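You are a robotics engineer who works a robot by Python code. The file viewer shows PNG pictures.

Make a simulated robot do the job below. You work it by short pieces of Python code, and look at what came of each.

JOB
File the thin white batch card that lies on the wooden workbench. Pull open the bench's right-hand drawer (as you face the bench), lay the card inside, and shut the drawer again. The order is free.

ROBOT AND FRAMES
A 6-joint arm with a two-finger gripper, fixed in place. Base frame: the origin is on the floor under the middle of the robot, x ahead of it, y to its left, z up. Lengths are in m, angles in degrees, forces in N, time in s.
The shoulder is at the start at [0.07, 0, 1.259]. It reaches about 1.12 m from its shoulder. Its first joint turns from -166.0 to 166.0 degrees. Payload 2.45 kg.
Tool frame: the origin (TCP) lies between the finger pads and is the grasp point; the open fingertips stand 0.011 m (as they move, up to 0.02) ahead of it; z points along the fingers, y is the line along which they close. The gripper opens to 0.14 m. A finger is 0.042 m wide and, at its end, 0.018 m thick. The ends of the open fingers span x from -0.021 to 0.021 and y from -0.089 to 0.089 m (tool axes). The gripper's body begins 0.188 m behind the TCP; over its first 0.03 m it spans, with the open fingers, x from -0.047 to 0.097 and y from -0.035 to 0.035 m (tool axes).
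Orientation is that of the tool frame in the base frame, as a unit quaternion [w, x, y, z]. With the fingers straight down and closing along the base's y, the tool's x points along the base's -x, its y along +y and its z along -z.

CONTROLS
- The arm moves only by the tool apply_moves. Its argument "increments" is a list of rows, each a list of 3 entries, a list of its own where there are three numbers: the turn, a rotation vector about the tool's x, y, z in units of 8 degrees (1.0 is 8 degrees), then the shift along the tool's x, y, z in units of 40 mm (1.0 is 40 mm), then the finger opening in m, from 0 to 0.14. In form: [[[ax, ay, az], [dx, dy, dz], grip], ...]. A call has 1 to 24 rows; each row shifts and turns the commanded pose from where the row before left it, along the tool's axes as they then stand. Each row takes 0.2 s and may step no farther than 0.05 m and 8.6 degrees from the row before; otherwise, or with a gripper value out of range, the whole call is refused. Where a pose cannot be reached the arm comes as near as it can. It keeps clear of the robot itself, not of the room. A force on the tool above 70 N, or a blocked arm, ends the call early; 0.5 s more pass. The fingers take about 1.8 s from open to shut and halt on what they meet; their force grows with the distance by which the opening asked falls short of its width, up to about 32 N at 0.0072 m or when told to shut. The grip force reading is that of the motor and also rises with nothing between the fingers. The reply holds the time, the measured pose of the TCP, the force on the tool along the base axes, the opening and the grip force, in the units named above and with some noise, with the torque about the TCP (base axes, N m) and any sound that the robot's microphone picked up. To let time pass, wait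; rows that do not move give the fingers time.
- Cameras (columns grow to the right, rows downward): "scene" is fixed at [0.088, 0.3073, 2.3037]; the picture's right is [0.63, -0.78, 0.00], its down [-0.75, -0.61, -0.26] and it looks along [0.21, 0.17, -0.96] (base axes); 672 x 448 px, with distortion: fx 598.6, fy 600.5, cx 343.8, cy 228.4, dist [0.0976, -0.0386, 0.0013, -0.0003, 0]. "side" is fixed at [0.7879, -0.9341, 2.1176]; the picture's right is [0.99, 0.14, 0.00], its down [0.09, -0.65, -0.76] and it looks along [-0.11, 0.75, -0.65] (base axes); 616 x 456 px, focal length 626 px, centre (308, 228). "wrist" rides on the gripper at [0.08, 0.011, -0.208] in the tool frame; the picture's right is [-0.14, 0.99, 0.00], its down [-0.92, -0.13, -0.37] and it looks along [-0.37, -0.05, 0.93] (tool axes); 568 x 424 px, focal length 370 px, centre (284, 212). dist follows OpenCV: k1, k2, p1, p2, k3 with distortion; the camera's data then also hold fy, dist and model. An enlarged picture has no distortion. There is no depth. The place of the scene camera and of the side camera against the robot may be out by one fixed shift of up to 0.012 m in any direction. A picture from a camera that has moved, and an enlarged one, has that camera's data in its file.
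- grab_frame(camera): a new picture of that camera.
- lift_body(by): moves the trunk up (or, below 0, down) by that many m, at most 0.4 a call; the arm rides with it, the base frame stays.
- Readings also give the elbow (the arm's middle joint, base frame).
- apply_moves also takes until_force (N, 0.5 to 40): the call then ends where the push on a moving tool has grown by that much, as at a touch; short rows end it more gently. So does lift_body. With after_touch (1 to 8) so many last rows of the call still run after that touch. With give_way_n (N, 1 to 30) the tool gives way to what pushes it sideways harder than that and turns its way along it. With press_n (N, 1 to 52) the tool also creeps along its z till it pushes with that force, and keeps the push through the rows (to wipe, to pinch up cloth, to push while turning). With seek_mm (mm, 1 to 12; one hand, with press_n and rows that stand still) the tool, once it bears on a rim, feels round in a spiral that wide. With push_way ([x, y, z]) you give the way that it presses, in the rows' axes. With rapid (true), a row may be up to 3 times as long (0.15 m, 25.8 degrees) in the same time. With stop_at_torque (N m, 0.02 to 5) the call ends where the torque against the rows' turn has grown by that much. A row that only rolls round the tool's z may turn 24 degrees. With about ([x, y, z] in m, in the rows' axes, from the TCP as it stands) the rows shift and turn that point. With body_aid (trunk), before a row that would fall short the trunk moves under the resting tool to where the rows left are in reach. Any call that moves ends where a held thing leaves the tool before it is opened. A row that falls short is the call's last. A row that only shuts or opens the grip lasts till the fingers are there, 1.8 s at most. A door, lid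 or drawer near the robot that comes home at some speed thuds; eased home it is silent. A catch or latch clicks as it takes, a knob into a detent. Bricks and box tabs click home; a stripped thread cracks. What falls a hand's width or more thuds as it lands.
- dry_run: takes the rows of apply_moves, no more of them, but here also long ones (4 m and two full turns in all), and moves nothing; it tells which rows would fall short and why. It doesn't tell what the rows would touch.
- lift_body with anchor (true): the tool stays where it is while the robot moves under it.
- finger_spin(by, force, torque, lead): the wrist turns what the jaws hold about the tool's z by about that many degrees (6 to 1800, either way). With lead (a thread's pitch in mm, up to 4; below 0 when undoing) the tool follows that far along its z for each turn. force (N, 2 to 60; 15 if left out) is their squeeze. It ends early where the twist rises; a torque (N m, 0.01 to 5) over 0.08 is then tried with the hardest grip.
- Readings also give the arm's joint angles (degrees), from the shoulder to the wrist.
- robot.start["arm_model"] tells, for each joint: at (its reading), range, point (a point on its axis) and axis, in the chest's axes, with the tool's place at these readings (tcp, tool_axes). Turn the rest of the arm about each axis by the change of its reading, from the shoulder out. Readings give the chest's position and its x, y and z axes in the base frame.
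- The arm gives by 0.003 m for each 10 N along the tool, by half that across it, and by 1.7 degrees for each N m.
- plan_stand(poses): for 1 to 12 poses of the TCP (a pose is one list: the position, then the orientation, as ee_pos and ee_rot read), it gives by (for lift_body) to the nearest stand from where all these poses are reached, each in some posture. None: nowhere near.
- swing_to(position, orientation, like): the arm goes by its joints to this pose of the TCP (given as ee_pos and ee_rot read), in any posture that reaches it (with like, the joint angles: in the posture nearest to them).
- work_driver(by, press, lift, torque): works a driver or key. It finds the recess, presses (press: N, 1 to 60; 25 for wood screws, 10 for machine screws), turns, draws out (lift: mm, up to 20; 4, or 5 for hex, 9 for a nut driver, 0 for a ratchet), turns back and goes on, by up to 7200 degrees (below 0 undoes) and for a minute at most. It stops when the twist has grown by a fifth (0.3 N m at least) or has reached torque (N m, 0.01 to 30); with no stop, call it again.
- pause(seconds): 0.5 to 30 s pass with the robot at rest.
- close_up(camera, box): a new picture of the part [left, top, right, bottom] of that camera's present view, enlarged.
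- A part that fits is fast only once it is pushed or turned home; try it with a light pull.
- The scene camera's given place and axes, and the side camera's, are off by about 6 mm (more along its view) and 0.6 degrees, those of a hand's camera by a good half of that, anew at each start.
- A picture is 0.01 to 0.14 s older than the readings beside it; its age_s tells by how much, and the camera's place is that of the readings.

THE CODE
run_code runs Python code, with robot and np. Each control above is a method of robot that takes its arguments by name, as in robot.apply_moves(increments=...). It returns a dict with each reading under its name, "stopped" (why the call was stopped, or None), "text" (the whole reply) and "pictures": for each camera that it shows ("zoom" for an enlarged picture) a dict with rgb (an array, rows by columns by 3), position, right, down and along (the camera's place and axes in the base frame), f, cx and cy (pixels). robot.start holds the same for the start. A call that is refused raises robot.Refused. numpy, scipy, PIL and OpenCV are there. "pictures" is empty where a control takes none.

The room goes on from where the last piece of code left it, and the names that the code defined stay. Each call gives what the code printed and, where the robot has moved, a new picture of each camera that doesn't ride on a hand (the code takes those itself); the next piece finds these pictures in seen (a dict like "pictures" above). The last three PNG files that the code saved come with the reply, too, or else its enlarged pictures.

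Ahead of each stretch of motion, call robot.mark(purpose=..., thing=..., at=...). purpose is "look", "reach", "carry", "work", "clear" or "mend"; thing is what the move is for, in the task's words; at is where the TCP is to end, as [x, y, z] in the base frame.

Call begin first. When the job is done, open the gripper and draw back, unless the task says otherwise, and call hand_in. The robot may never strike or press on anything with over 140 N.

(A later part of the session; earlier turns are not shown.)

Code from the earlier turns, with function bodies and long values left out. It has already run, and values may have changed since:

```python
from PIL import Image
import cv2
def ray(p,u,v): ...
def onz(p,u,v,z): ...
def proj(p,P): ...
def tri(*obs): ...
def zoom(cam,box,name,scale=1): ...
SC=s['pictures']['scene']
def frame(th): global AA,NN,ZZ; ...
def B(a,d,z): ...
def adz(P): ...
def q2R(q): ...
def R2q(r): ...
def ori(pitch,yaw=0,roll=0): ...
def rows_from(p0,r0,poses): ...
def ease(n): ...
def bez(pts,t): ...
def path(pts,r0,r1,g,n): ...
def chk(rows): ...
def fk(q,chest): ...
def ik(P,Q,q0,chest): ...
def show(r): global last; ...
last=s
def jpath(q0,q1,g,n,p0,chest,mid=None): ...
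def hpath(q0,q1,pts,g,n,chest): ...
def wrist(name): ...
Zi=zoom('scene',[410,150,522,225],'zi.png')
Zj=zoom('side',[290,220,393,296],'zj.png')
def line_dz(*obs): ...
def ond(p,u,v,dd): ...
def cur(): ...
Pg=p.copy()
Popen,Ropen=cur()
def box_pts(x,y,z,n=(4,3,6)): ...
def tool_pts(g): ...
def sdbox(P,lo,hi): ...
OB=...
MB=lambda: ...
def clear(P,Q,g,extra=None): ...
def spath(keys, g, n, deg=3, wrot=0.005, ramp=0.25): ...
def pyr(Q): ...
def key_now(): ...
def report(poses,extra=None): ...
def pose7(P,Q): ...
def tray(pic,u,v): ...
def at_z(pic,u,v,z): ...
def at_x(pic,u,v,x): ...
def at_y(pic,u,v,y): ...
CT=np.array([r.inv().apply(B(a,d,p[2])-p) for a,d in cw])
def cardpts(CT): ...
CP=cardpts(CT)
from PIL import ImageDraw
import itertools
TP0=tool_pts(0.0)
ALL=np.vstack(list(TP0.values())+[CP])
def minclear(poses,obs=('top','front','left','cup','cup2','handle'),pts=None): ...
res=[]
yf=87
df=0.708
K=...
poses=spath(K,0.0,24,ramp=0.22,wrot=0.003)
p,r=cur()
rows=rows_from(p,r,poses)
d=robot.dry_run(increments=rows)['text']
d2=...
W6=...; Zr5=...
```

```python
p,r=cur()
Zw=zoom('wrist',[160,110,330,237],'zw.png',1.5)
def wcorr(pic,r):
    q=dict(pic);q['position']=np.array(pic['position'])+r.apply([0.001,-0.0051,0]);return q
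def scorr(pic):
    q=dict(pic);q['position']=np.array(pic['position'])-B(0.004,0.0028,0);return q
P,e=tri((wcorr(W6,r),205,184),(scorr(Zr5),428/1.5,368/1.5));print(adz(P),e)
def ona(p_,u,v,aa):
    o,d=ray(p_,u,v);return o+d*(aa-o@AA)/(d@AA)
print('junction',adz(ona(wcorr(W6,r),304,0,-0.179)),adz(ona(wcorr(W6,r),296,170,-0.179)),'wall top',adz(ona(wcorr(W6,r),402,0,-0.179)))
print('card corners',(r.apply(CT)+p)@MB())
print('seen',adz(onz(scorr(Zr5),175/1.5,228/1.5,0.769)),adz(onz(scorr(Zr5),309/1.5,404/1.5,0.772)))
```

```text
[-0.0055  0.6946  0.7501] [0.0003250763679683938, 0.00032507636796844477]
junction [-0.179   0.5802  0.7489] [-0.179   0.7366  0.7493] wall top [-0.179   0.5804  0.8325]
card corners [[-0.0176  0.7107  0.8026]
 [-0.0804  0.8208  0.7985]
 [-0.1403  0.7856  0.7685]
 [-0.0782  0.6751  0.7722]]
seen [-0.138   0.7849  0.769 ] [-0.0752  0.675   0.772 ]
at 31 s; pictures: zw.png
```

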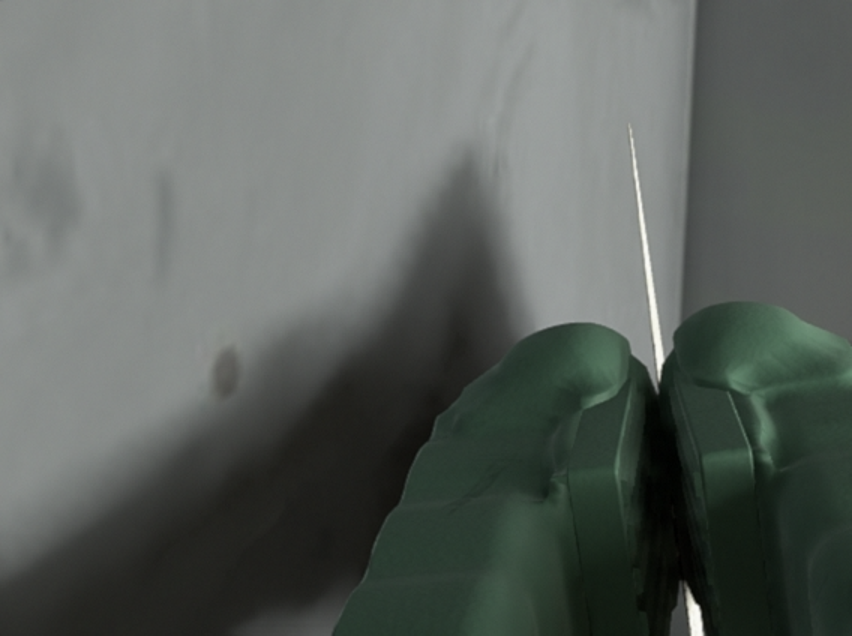

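```python
k0=key_now();p,r=cur()
k1=[k0[0],k0[1]-0.001,0.7835,20.5,87,-12]
poses=spath([k0,k1],0.0,4,ramp=0.5)
robot.mark(purpose='carry',thing='batch card',at=B(*k1[:3]).tolist())
show(robot.apply_moves(increments=rows_from(p,r,poses),until_force=3));print(key_now())
k0=key_now();p,r=cur()
k2=[k0[0]+0.045,k0[1]-0.008,k0[2]+0.008,24,87,-11]
poses=spath([k0,[k0[0]+0.022,k0[1]-0.002,k0[2]+0.001,22,87,-12],k2],0.013,4,ramp=0.3)
robot.mark(purpose='clear',thing='batch card',at=B(*k2[:3]).tolist())
show(robot.apply_moves(increments=[[[0,0,0],[0,0,0],0.013]]+rows_from(p,r,poses)));print(key_now());print(last['text'])
W7=wrist('w7.png')
Zr6=zoom('scene',[310,150,490,290],'zr.png',1.5)
```

```text
t 32.6 stop None adz [-0.0143  0.7077  0.7858] F(adz) [ 0.2828 -0.1414 -0.8   ] T [0.03, 0.01, 0.01] w 0.0006 gf 27.2 q [-24.9, 96.7, 0.0, 44.0, -115.9, -84.1, 115.7] chest [0.0399, 0.0001, 1.2575]
[np.float64(-0.014283556979968285), np.float64(0.7076724666114967), np.float64(0.7858), np.float64(20.736286113581937), np.float64(86.71060820655755), np.float64(-11.730883487193982)]
t 34.5 stop None adz [0.0301 0.6988 0.7922] F(adz) [-0.4243  0.1414  0.5   ] T [0.01, -0.01, 0.0] w 0.0129 gf 0.0 q [-21.7, 93.6, 0.0, 46.4, -120.6, -83.7, 116.1] chest [0.0399, -0.0, 1.2575]
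[np.float64(0.03005203820042818), np.float64(0.6988336318466648), np.float64(0.7922), np.float64(24.25832642419959), np.float64(87.09141596475212), np.float64(-11.099704253192941)]
time_s: 34.5
ee_pos: [0.5154, 0.4729, 0.7922]
ee_rot: [-0.145, -0.376, 0.751, 0.523]
contact_force: [-0.2, 0.4, 0.5]
ft_torque: [0.01, -0.01, 0.0]
gripper_width: 0.0129
grasp_force: 0.0
joint angles: [-21.7, 93.6, 0.0, 46.4, -120.6, -83.7, 116.1]
elbow: [0.4501, 0.1548, 1.1933]
joints allow a turn about the tool's z of: [50.0, -280.0]
trunk travel left (down, up): [-0.069, 0.161]
chest position: [0.0399, -0.0, 1.2575]
chest axes: [[1.0, 0.0, 0.0], [0.0, 1.0, 0.0], [0.0, 0.0, 1.0]]
at 35 s; pictures: scene, side, w7.png, zr.png
```

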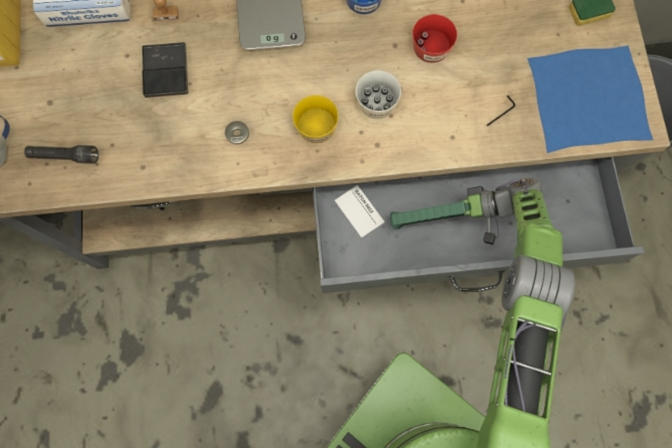

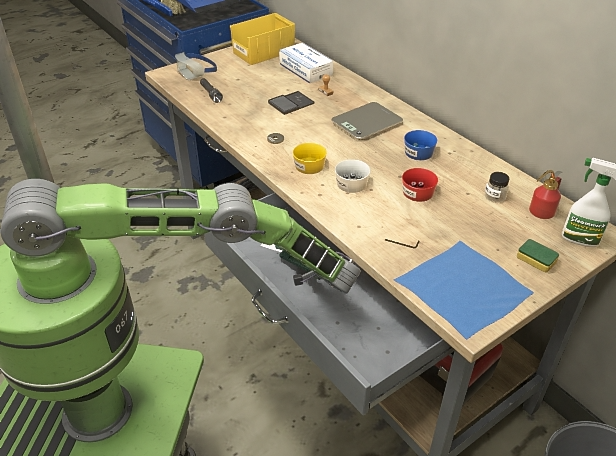

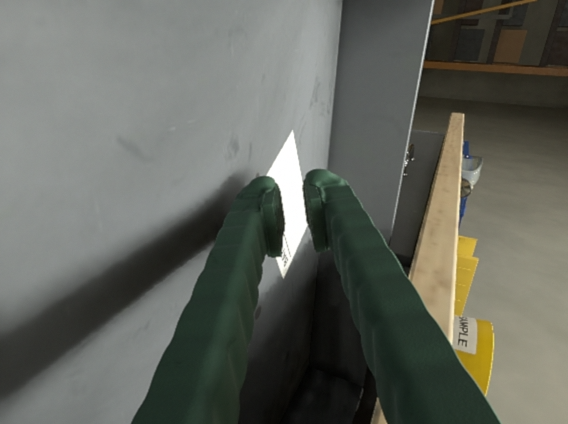

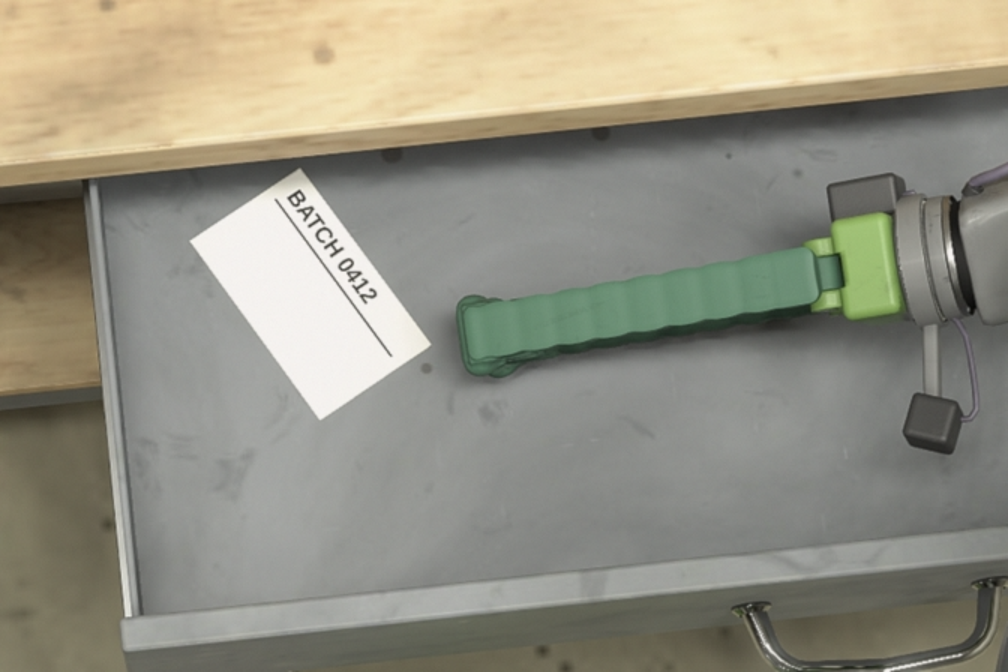

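```python
print('handle now',adz(onz(scorr(seen['scene']),477,290,0.798)))
K=[key_now(),[0.05,0.695,0.86,27,86,-8],[0.085,0.66,0.955,26,72,-3],[0.15,0.54,0.965,24,38,0],[0.185,0.455,0.91,24,15,0],[0.20,0.448,0.84,24,4,0],[0.2015,0.462,0.812,24,0,0]]
poses=spath(K,0.036,20,ramp=0.22,wrot=0.004)
report(poses);p,r=cur();rows=rows_from(p,r,poses);print(chk(rows));d=robot.dry_run(increments=rows)['text'];print(d)
```

```text
handle now [0.2021 0.4924 0.798 ]
[0.0318 0.6985 0.7982] [ 24.  87. -11.] [ -22.   92.    0.   48. -121.  -83.  116.] rw 0.718 [(0.001, 'fing', 'floor'), (0.029, 'cam', 'front')]
[0.037  0.6969 0.8154] [ 25.  86. -10.] [ -21.   89.    0.   53. -121.  -82.  116.] rw 0.716 [(0.018, 'fing', 'floor'), (0.029, 'cam', 'front')]
[0.0453 0.6931 0.8411] [26. 85. -9.] [ -20.   84.    0.   59. -121.  -80.  116.] rw 0.709 [(0.037, 'cam', 'front'), (0.044, 'fing', 'floor')]
[0.0557 0.6857 0.8707] [26. 82. -7.] [ -19.   78.    0.   68. -120.  -78.  116.] rw 0.694 [(0.064, 'cam', 'front'), (0.074, 'fing', 'floor')]
[0.0673 0.6745 0.8986] [26. 78. -6.] [ -17.   72.    0.   77. -117.  -76.  115.] rw 0.670 [(0.084, 'fing', 'top'), (0.089, 'fing', 'front')]
[0.0793 0.6597 0.9215] [26. 73. -4.] [ -15.   67.    0.   86. -114.  -73.  113.] rw 0.639 [(0.081, 'fing', 'front'), (0.099, 'fing', 'top')]
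[0.0917 0.6418 0.9385] [26. 68. -3.] [ -12.   62.    0.   95. -110.  -70.  111.] rw 0.602 [(0.073, 'fing', 'front'), (0.118, 'fing', 'top')]
[0.1044 0.6215 0.9497] [25. 61. -2.] [ -10.   59.    0.  103. -105.  -68.  107.] rw 0.562 [(0.065, 'fing', 'front'), (0.126, 'fing', 'handle')]
[0.1169 0.5997 0.9558] [25. 55. -2.] [ -7.  56.   0. 111. -99. -66. 102.] rw 0.521 [(0.058, 'fing', 'front'), (0.121, 'fing', 'handle')]
[0.1291 0.5773 0.9577] [25. 49. -1.] [ -3.  54.   0. 118. -93. -66.  97.] rw 0.479 [(0.054, 'fing', 'front'), (0.115, 'fing', 'handle')]
[0.1408 0.5544 0.9558] [24. 42. -1.] [ -0.  54.   0. 125. -88. -66.  91.] rw 0.437 [(0.052, 'fing', 'front'), (0.109, 'fing', 'handle')]
[0.1519 0.5315 0.9503] [24. 36. -0.] [  3.  54.   0. 131. -82. -66.  84.] rw 0.397 [(0.047, 'fing', 'front'), (0.103, 'fing', 'handle')]
[0.1623 0.5092 0.9408] [24. 30. -0.] [  6.  56.   0. 135. -76. -68.  77.] rw 0.359 [(0.04, 'fing', 'front'), (0.094, 'fing', 'handle')]
[0.1719 0.4885 0.9266] [24. 23. -0.] [  9.  60.   0. 139. -71. -71.  71.] rw 0.323 [(0.045, 'fing', 'front'), (0.08, 'fing', 'handle')]
[0.1808 0.471  0.9073] [24. 18. -0.] [ 12.  64.   0. 141. -66. -75.  64.] rw 0.291 [(0.055, 'fing', 'front'), (0.061, 'fing', 'handle')]
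[0.1889 0.4587 0.8828] [24. 12.  0.] [ 13.  70.   0. 142. -61. -80.  59.] rw 0.264 [(0.043, 'fing', 'handle'), (0.059, 'fing', 'front')]
[0.1955 0.4534 0.8561] [24.  7.  0.] [ 13.  76.   0. 141. -56. -85.  57.] rw 0.243 [(0.032, 'fing', 'handle'), (0.054, 'fing', 'front')]
[0.1995 0.455  0.8326] [24.  3. -0.] [ 11.  81.   0. 139. -51. -90.  57.] rw 0.230 [(0.023, 'fing', 'handle'), (0.049, 'fing', 'front')]
[0.2012 0.4596 0.8172] [24.  1. -0.] [  8.  84.   0. 137. -47. -93.  58.] rw 0.225 [(0.019, 'fing', 'handle'), (0.045, 'fing', 'front')]
[0.2015 0.462  0.812 ] [24.  0.  0.] [  7.  85.   0. 137. -46. -94.  59.] rw 0.224 [(0.016, 'fing', 'handle'), (0.043, 'fing', 'front')]
(np.float64(6.733761498943481), np.float64(0.032251054718187774), 20)
every row is in reach
at 35 s; pictures: scene, side
```

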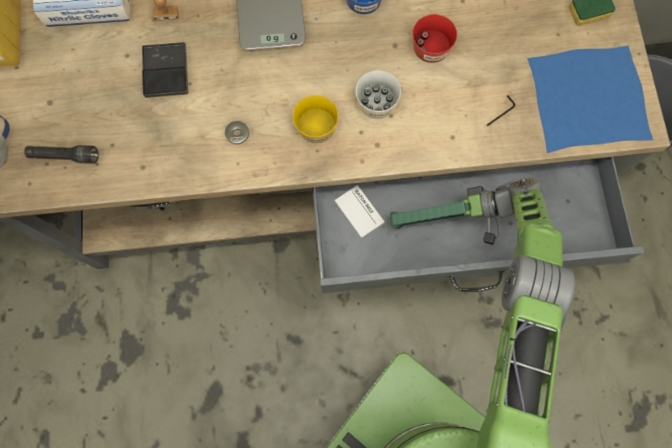

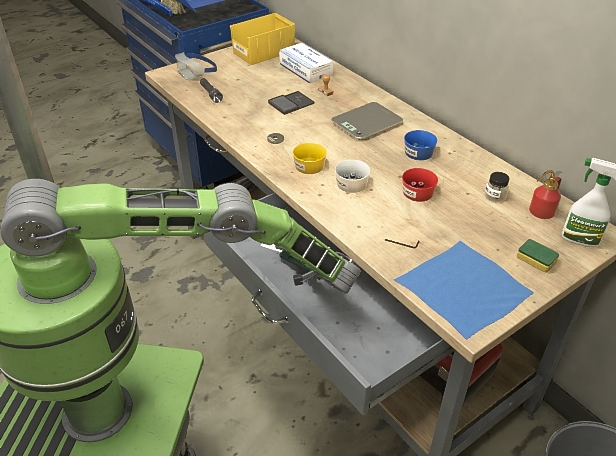

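```python
K=[key_now(),[0.05,0.695,0.86,27,86,-8],[0.085,0.66,0.955,26,72,-3],[0.15,0.54,0.965,24,38,0],[0.185,0.452,0.91,24,15,0],[0.20,0.445,0.84,24,4,0],[0.2015,0.460,0.813,24,0,0]]
poses=spath(K,0.036,19,ramp=0.22,wrot=0.004)
poses=[(P,Q,0.013 if i<3 else 0.036) for i,(P,Q,g) in enumerate(poses)]
p,r=cur();rows=rows_from(p,r,poses);print(chk(rows));d=robot.dry_run(increments=rows)['text'];print(d)
if d.startswith('every'):
    robot.mark(purpose='reach',thing='right-hand drawer handle',at=Popen.tolist())
    show(robot.apply_moves(increments=rows));print(key_now())
    W8=wrist('w8.png')
    p,r=cur();print('handle in tool',r.inv().apply(Popen-p),'px',proj(wcorr(W8,r),Popen))
```

```text
(np.float64(7.086734550120644), np.float64(0.034363447561006094), 19)
every row is in reach
t 38.9 stop None adz [0.2042 0.4612 0.8118] F(adz) [ 1.3435 -0.2121  0.6   ] T [0.01, 0.0, 0.0] w 0.036 gf 0.1 q [7.8, 84.6, 0.0, 136.3, -47.2, -93.1, 58.6] chest [0.0399, 0.0001, 1.2576]
[np.float64(0.20421243840667486), np.float64(0.4611750426898663), np.float64(0.8118), np.float64(23.80354260603033), np.float64(0.48324673862563305), np.float64(0.4072402211105906)]
handle in tool [0.0025 0.0009 0.037 ] px [293.5033 188.7408]
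at 39 s; pictures: scene, side, w8.png
```

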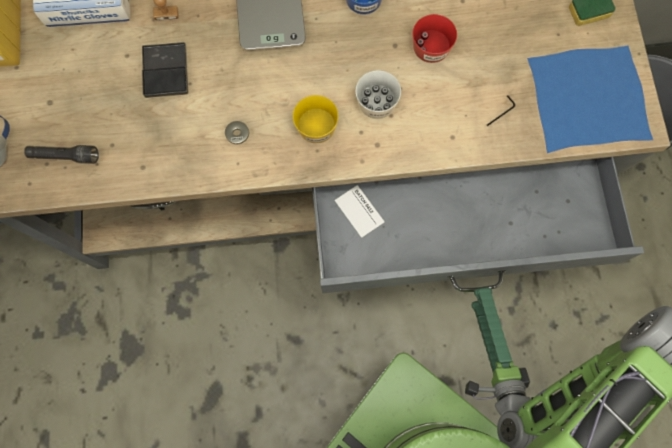

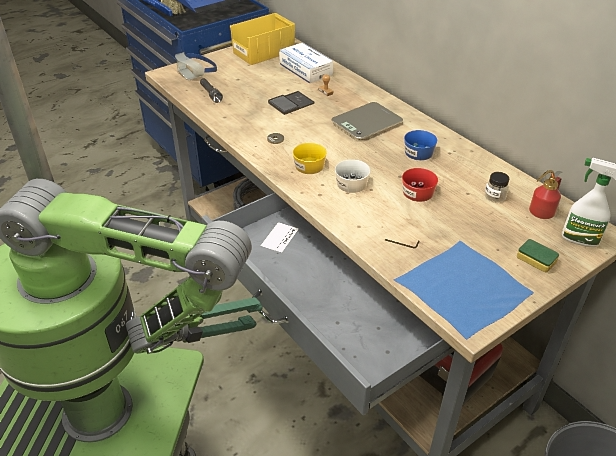

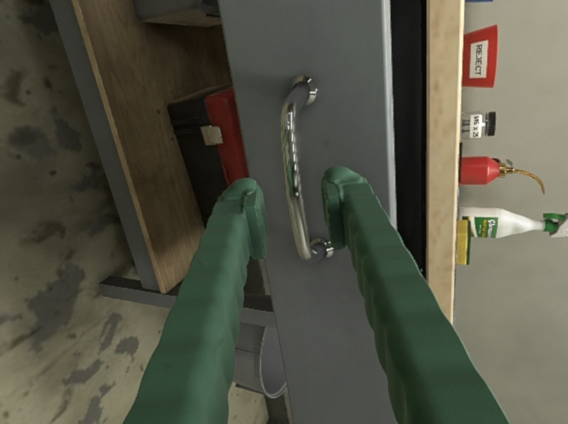

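```python
p,r=cur()
poses=spath([key_now(),[0.202,0.4955,0.7975,24,0,0]],0.036,4,ramp=0.5)
robot.mark(purpose='reach',thing='right-hand drawer handle',at=Popen.tolist())
show(robot.apply_moves(increments=rows_from(p,r,poses)+[[[0,0,0],[0,0,0],0.0]]));print(key_now())
if last['stopped'] is None and 0.005<last['gripper_width']<0.013:
    p,r=cur();L=0.778-adz(p)[1]
    poses=path([p,p+NN*L],r,r,0.0,17)
    robot.mark(purpose='work',thing='right-hand drawer',at=Pg.tolist())
    show(robot.apply_moves(increments=rows_from(p,r,poses),give_way_n=10));print(key_now());print(last['text'])
W9=wrist('w9.png')
```

```text
t 41.3 stop None adz [0.2005 0.4958 0.7985] F(adz) [0.2828 1.4142 0.7   ] T [0.26, 0.14, -0.06] w 0.008 gf 31.9 q [-0.9, 84.7, 0.0, 132.9, -39.5, -94.5, 65.3] chest [0.0399, 0.0001, 1.2575]
[np.float64(0.2005354831445048), np.float64(0.49582327496800715), np.float64(0.7985), np.float64(23.97144372920878), np.float64(-0.13248109049860946), np.float64(0.47516833446032164)]
t 45.0 stop None adz [0.1996 0.7763 0.7977] F(adz) [ 1.9799 -5.2326 -0.4   ] T [0.21, 0.26, -0.32] w 0.0075 gf 30.9 q [-26.2, 77.1, 0.0, 102.1, -18.5, -64.9, 90.9] chest [0.0398, -0.0003, 1.2575]
[np.float64(0.19961624432896233), np.float64(0.7763325350647106), np.float64(0.7977), np.float64(24.22204502913242), np.float64(-0.40135542780150707), np.float64(0.5836919804764154)]
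time_s: 45.0
ee_pos: [0.6901, 0.4078, 0.7977]
ee_rot: [0.207, 0.328, 0.773, 0.502]
contact_force: [-2.3, -5.1, -0.4]
ft_torque: [0.21, 0.26, -0.32]
gripper_width: 0.0075
grasp_force: 30.9
joint angles: [-26.2, 77.1, 0.0, 102.1, -18.5, -64.9, 90.9]
elbow: [0.4415, 0.1822, 1.3102]
joints allow a turn about the tool's z of: [80.0, -260.0]
trunk travel left (down, up): [-0.069, 0.161]
chest position: [0.0398, -0.0003, 1.2575]
chest axes: [[1.0, 0.0, 0.0001], [0.0, 1.0, 0.0004], [-0.0001, -0.0004, 1.0]]
at 45 s; pictures: scene, side, w9.png
```

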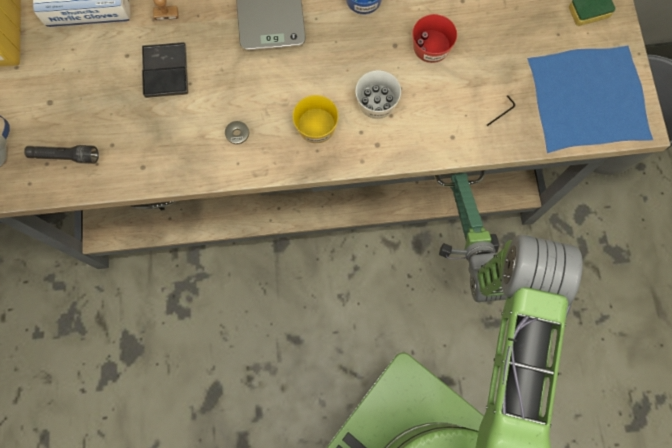

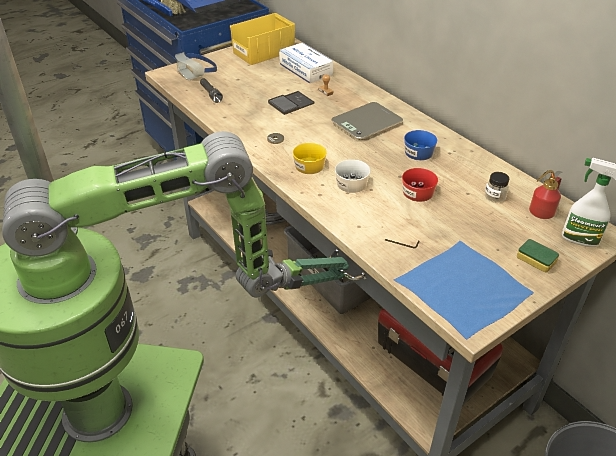

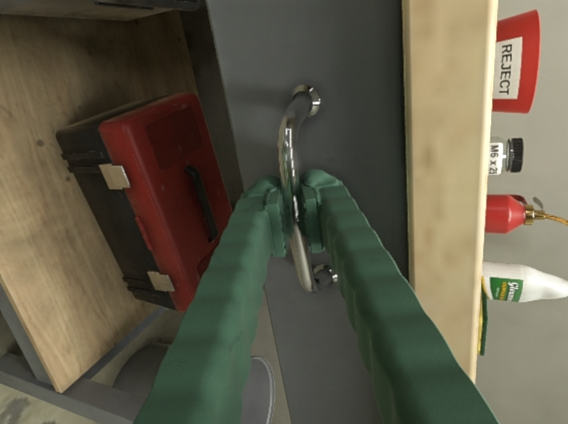

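```python
p,r=cur()
ds=np.cumsum([0.004,0.005,0.005,0.004,0.003,0.002,0.002,0.002,0.002,0.002,0.002])
poses=[(p+NN*x,r,0.0) for x in ds]
robot.mark(purpose='work',thing='right-hand drawer',at=Pg.tolist())
show(robot.apply_moves(increments=rows_from(p,r,poses),until_force=12));print(key_now());print(last['text'])
W10=wrist('w10.png')
Zj2=zoom('side',[290,220,393,296],'zj2.png')
```

```text
t 47.5 stop stopped in row 10: the force on the tool changed by as much as was asked; the commanded pose now lies on the row's line, as far along as the tool got adz [0.1998 0.8026 0.7974] F(adz) [ 4.2426 -2.1213  0.    ] T [0.38, 0.22, 0.24] w 0.0075 gf 31.9 q [-27.1, 77.6, 0.0, 98.1, -18.2, -61.8, 92.2] chest [0.0402, -0.0001, 1.2575]
[np.float64(0.19982837636331824), np.float64(0.8025661966467315), np.float64(0.7974), np.float64(24.075755409756283), np.float64(-0.3878813368989437), np.float64(0.6505295444794448)]
time_s: 47.5
ee_pos: [0.7088, 0.4262, 0.7974]
ee_rot: [0.207, 0.328, 0.772, 0.503]
contact_force: [1.5, -4.5, 0.0]
ft_torque: [0.38, 0.22, 0.24]
gripper_width: 0.0075
grasp_force: 31.9
joint angles: [-27.1, 77.6, 0.0, 98.1, -18.2, -61.8, 92.2]
elbow: [0.4406, 0.1883, 1.3057]
joints allow a turn about the tool's z of: [80.0, -260.0]
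trunk travel left (down, up): [-0.069, 0.161]
chest position: [0.0402, -0.0001, 1.2575]
chest axes: [[1.0, 0.0, -0.0002], [0.0, 1.0, 0.0001], [0.0002, -0.0001, 1.0]]
heard: click
stopped in row 10: the force on the tool changed by as much as was asked; the commanded pose now lies on the row's line, as far along as the tool got
at 48 s; pictures: scene, side, w10.png, zj2.png
```

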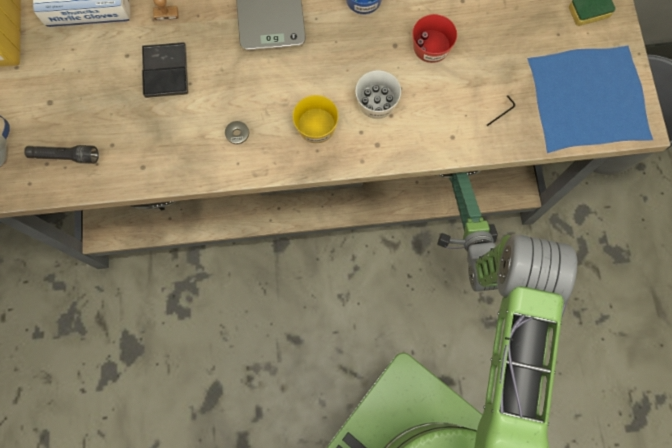

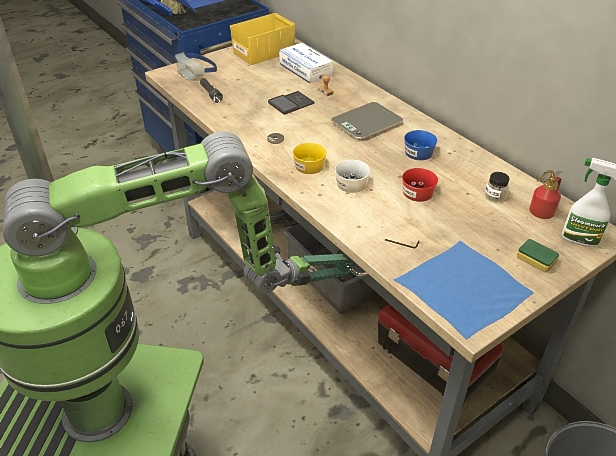

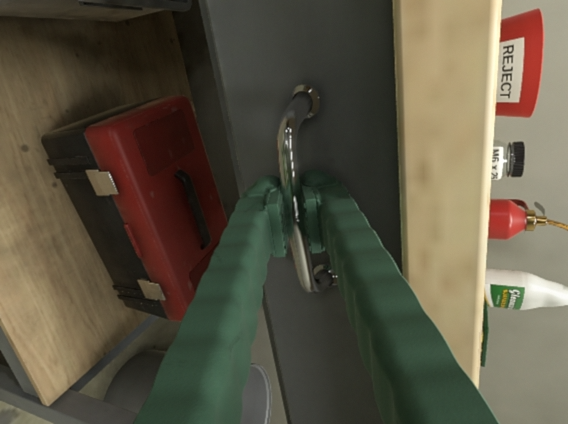

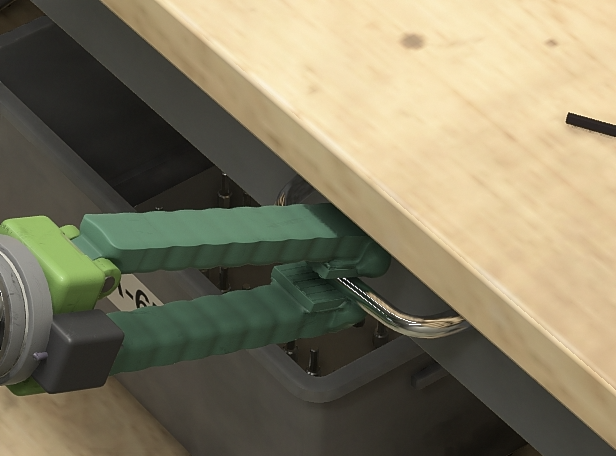

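```python
p,r=cur();zt=r.apply([0,0,1]);Pe=p-0.15*zt
poses=path([p,Pe],r,r,0.036,9)
poses=[(P,Q,0.036 if i<4 else 0.08) for i,(P,Q,g) in enumerate(poses)]
rows=[[[0,0,0],[0,0,0],0.036]]+rows_from(p,r,poses);d=robot.dry_run(increments=rows)['text'];print(d)
robot.mark(purpose='clear',thing='right-hand drawer handle',at=Pe.tolist())
show(robot.apply_moves(increments=rows));print(last['text'])
Zj3=zoom('side',[290,220,393,296],'zj3.png');Zi3=zoom('scene',[410,150,522,225],'zi3.png')
Image.fromarray(np.hstack([Zj['rgb'],Zj3['rgb']])).save('cmp1.png')
Image.fromarray(np.hstack([Zi['rgb'],Zi3['rgb']])).save('cmp2.png')
now=robot.grab_frame(camera='scene')['pictures']['scene']['rgb']
Image.fromarray(np.vstack([SC['rgb'][:270],now[:270],np.clip(np.abs(SC['rgb'].astype(int)-now)*3,0,255).astype(np.uint8)[:270]])).save('cmp3.png')
```

```text
every row is in reach
t 51.3 stop None adz [0.1981 0.6657 0.8596] F(adz) [-0.0707  0.0707 -0.8   ] T [0.01, 0.02, 0.0] w 0.0798 gf 0.1 q [-20.5, 68.5, 0.0, 124.2, -22.7, -77.6, 84.7] chest [0.0398, -0.0001, 1.2576]
time_s: 51.3
ee_pos: [0.6108, 0.3306, 0.8596]
ee_rot: [0.209, 0.324, 0.774, 0.502]
contact_force: [0.0, 0.1, -0.8]
ft_torque: [0.01, 0.02, 0.0]
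gripper_width: 0.0798
grasp_force: 0.1
joint angles: [-20.5, 68.5, 0.0, 124.2, -22.7, -77.6, 84.7]
elbow: [0.4467, 0.1377, 1.3765]
joints allow a turn about the tool's z of: [80.0, -250.0]
trunk travel left (down, up): [-0.069, 0.161]
chest position: [0.0398, -0.0001, 1.2576]
chest axes: [[1.0, 0.0, 0.0001], [0.0, 1.0, 0.0002], [-0.0001, -0.0002, 1.0]]
at 51 s; pictures: scene, side, cmp1.png, cmp2.png, cmp3.png
```

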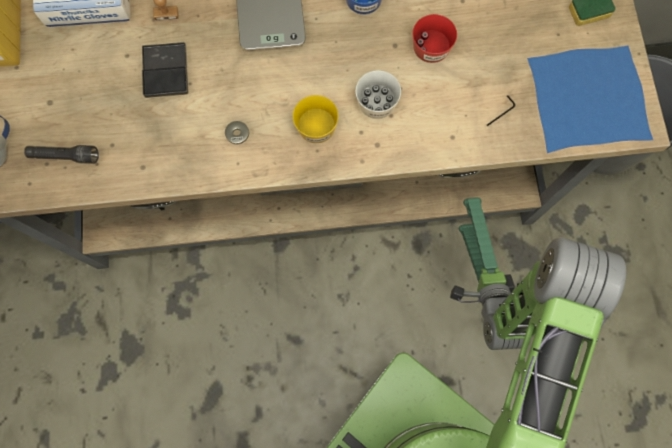

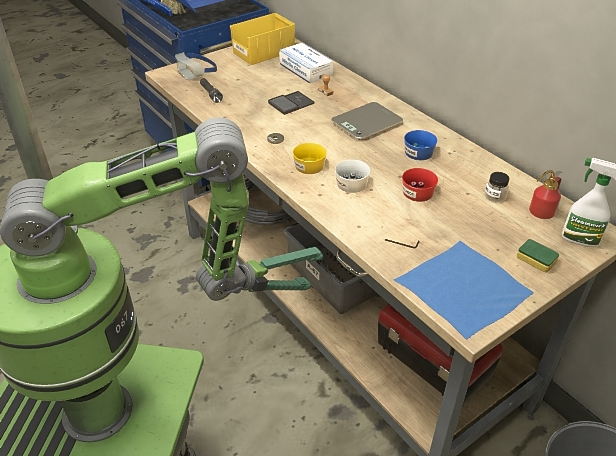

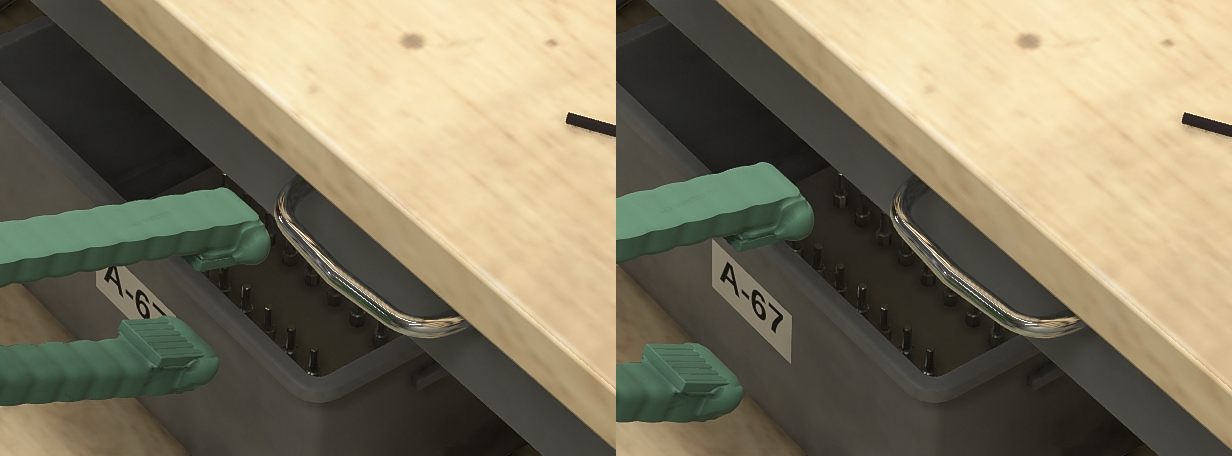

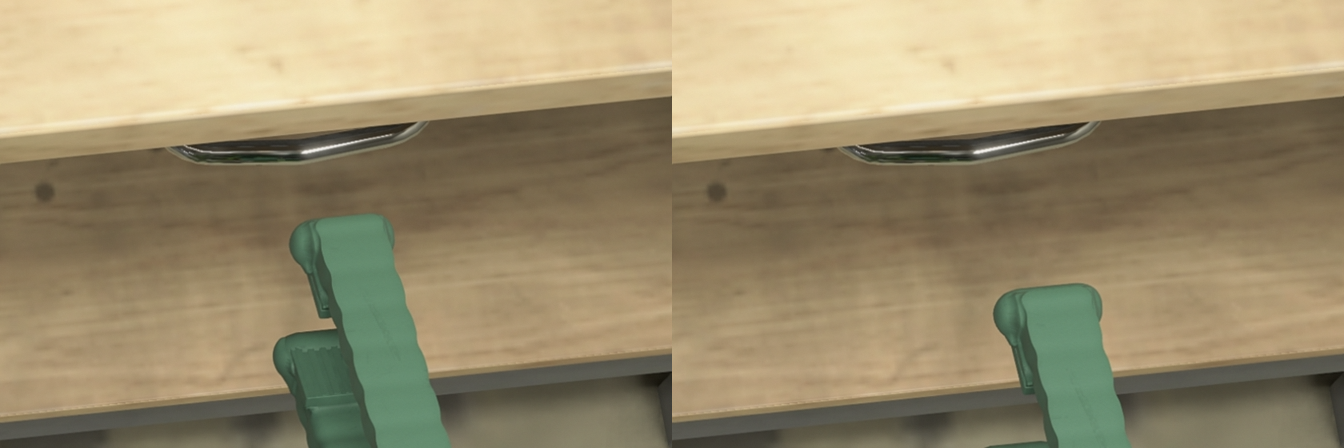

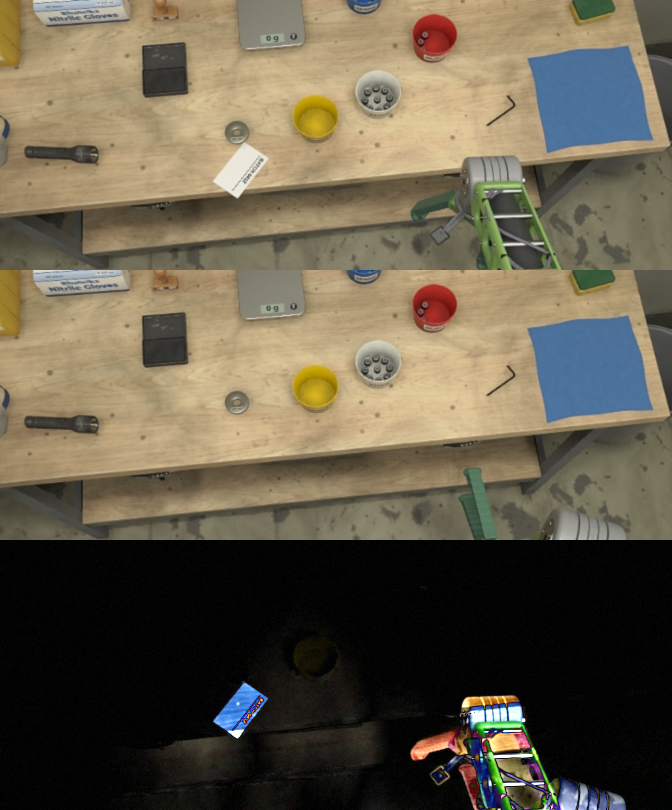

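Request:
hand_in()

```text
Handed in.
```

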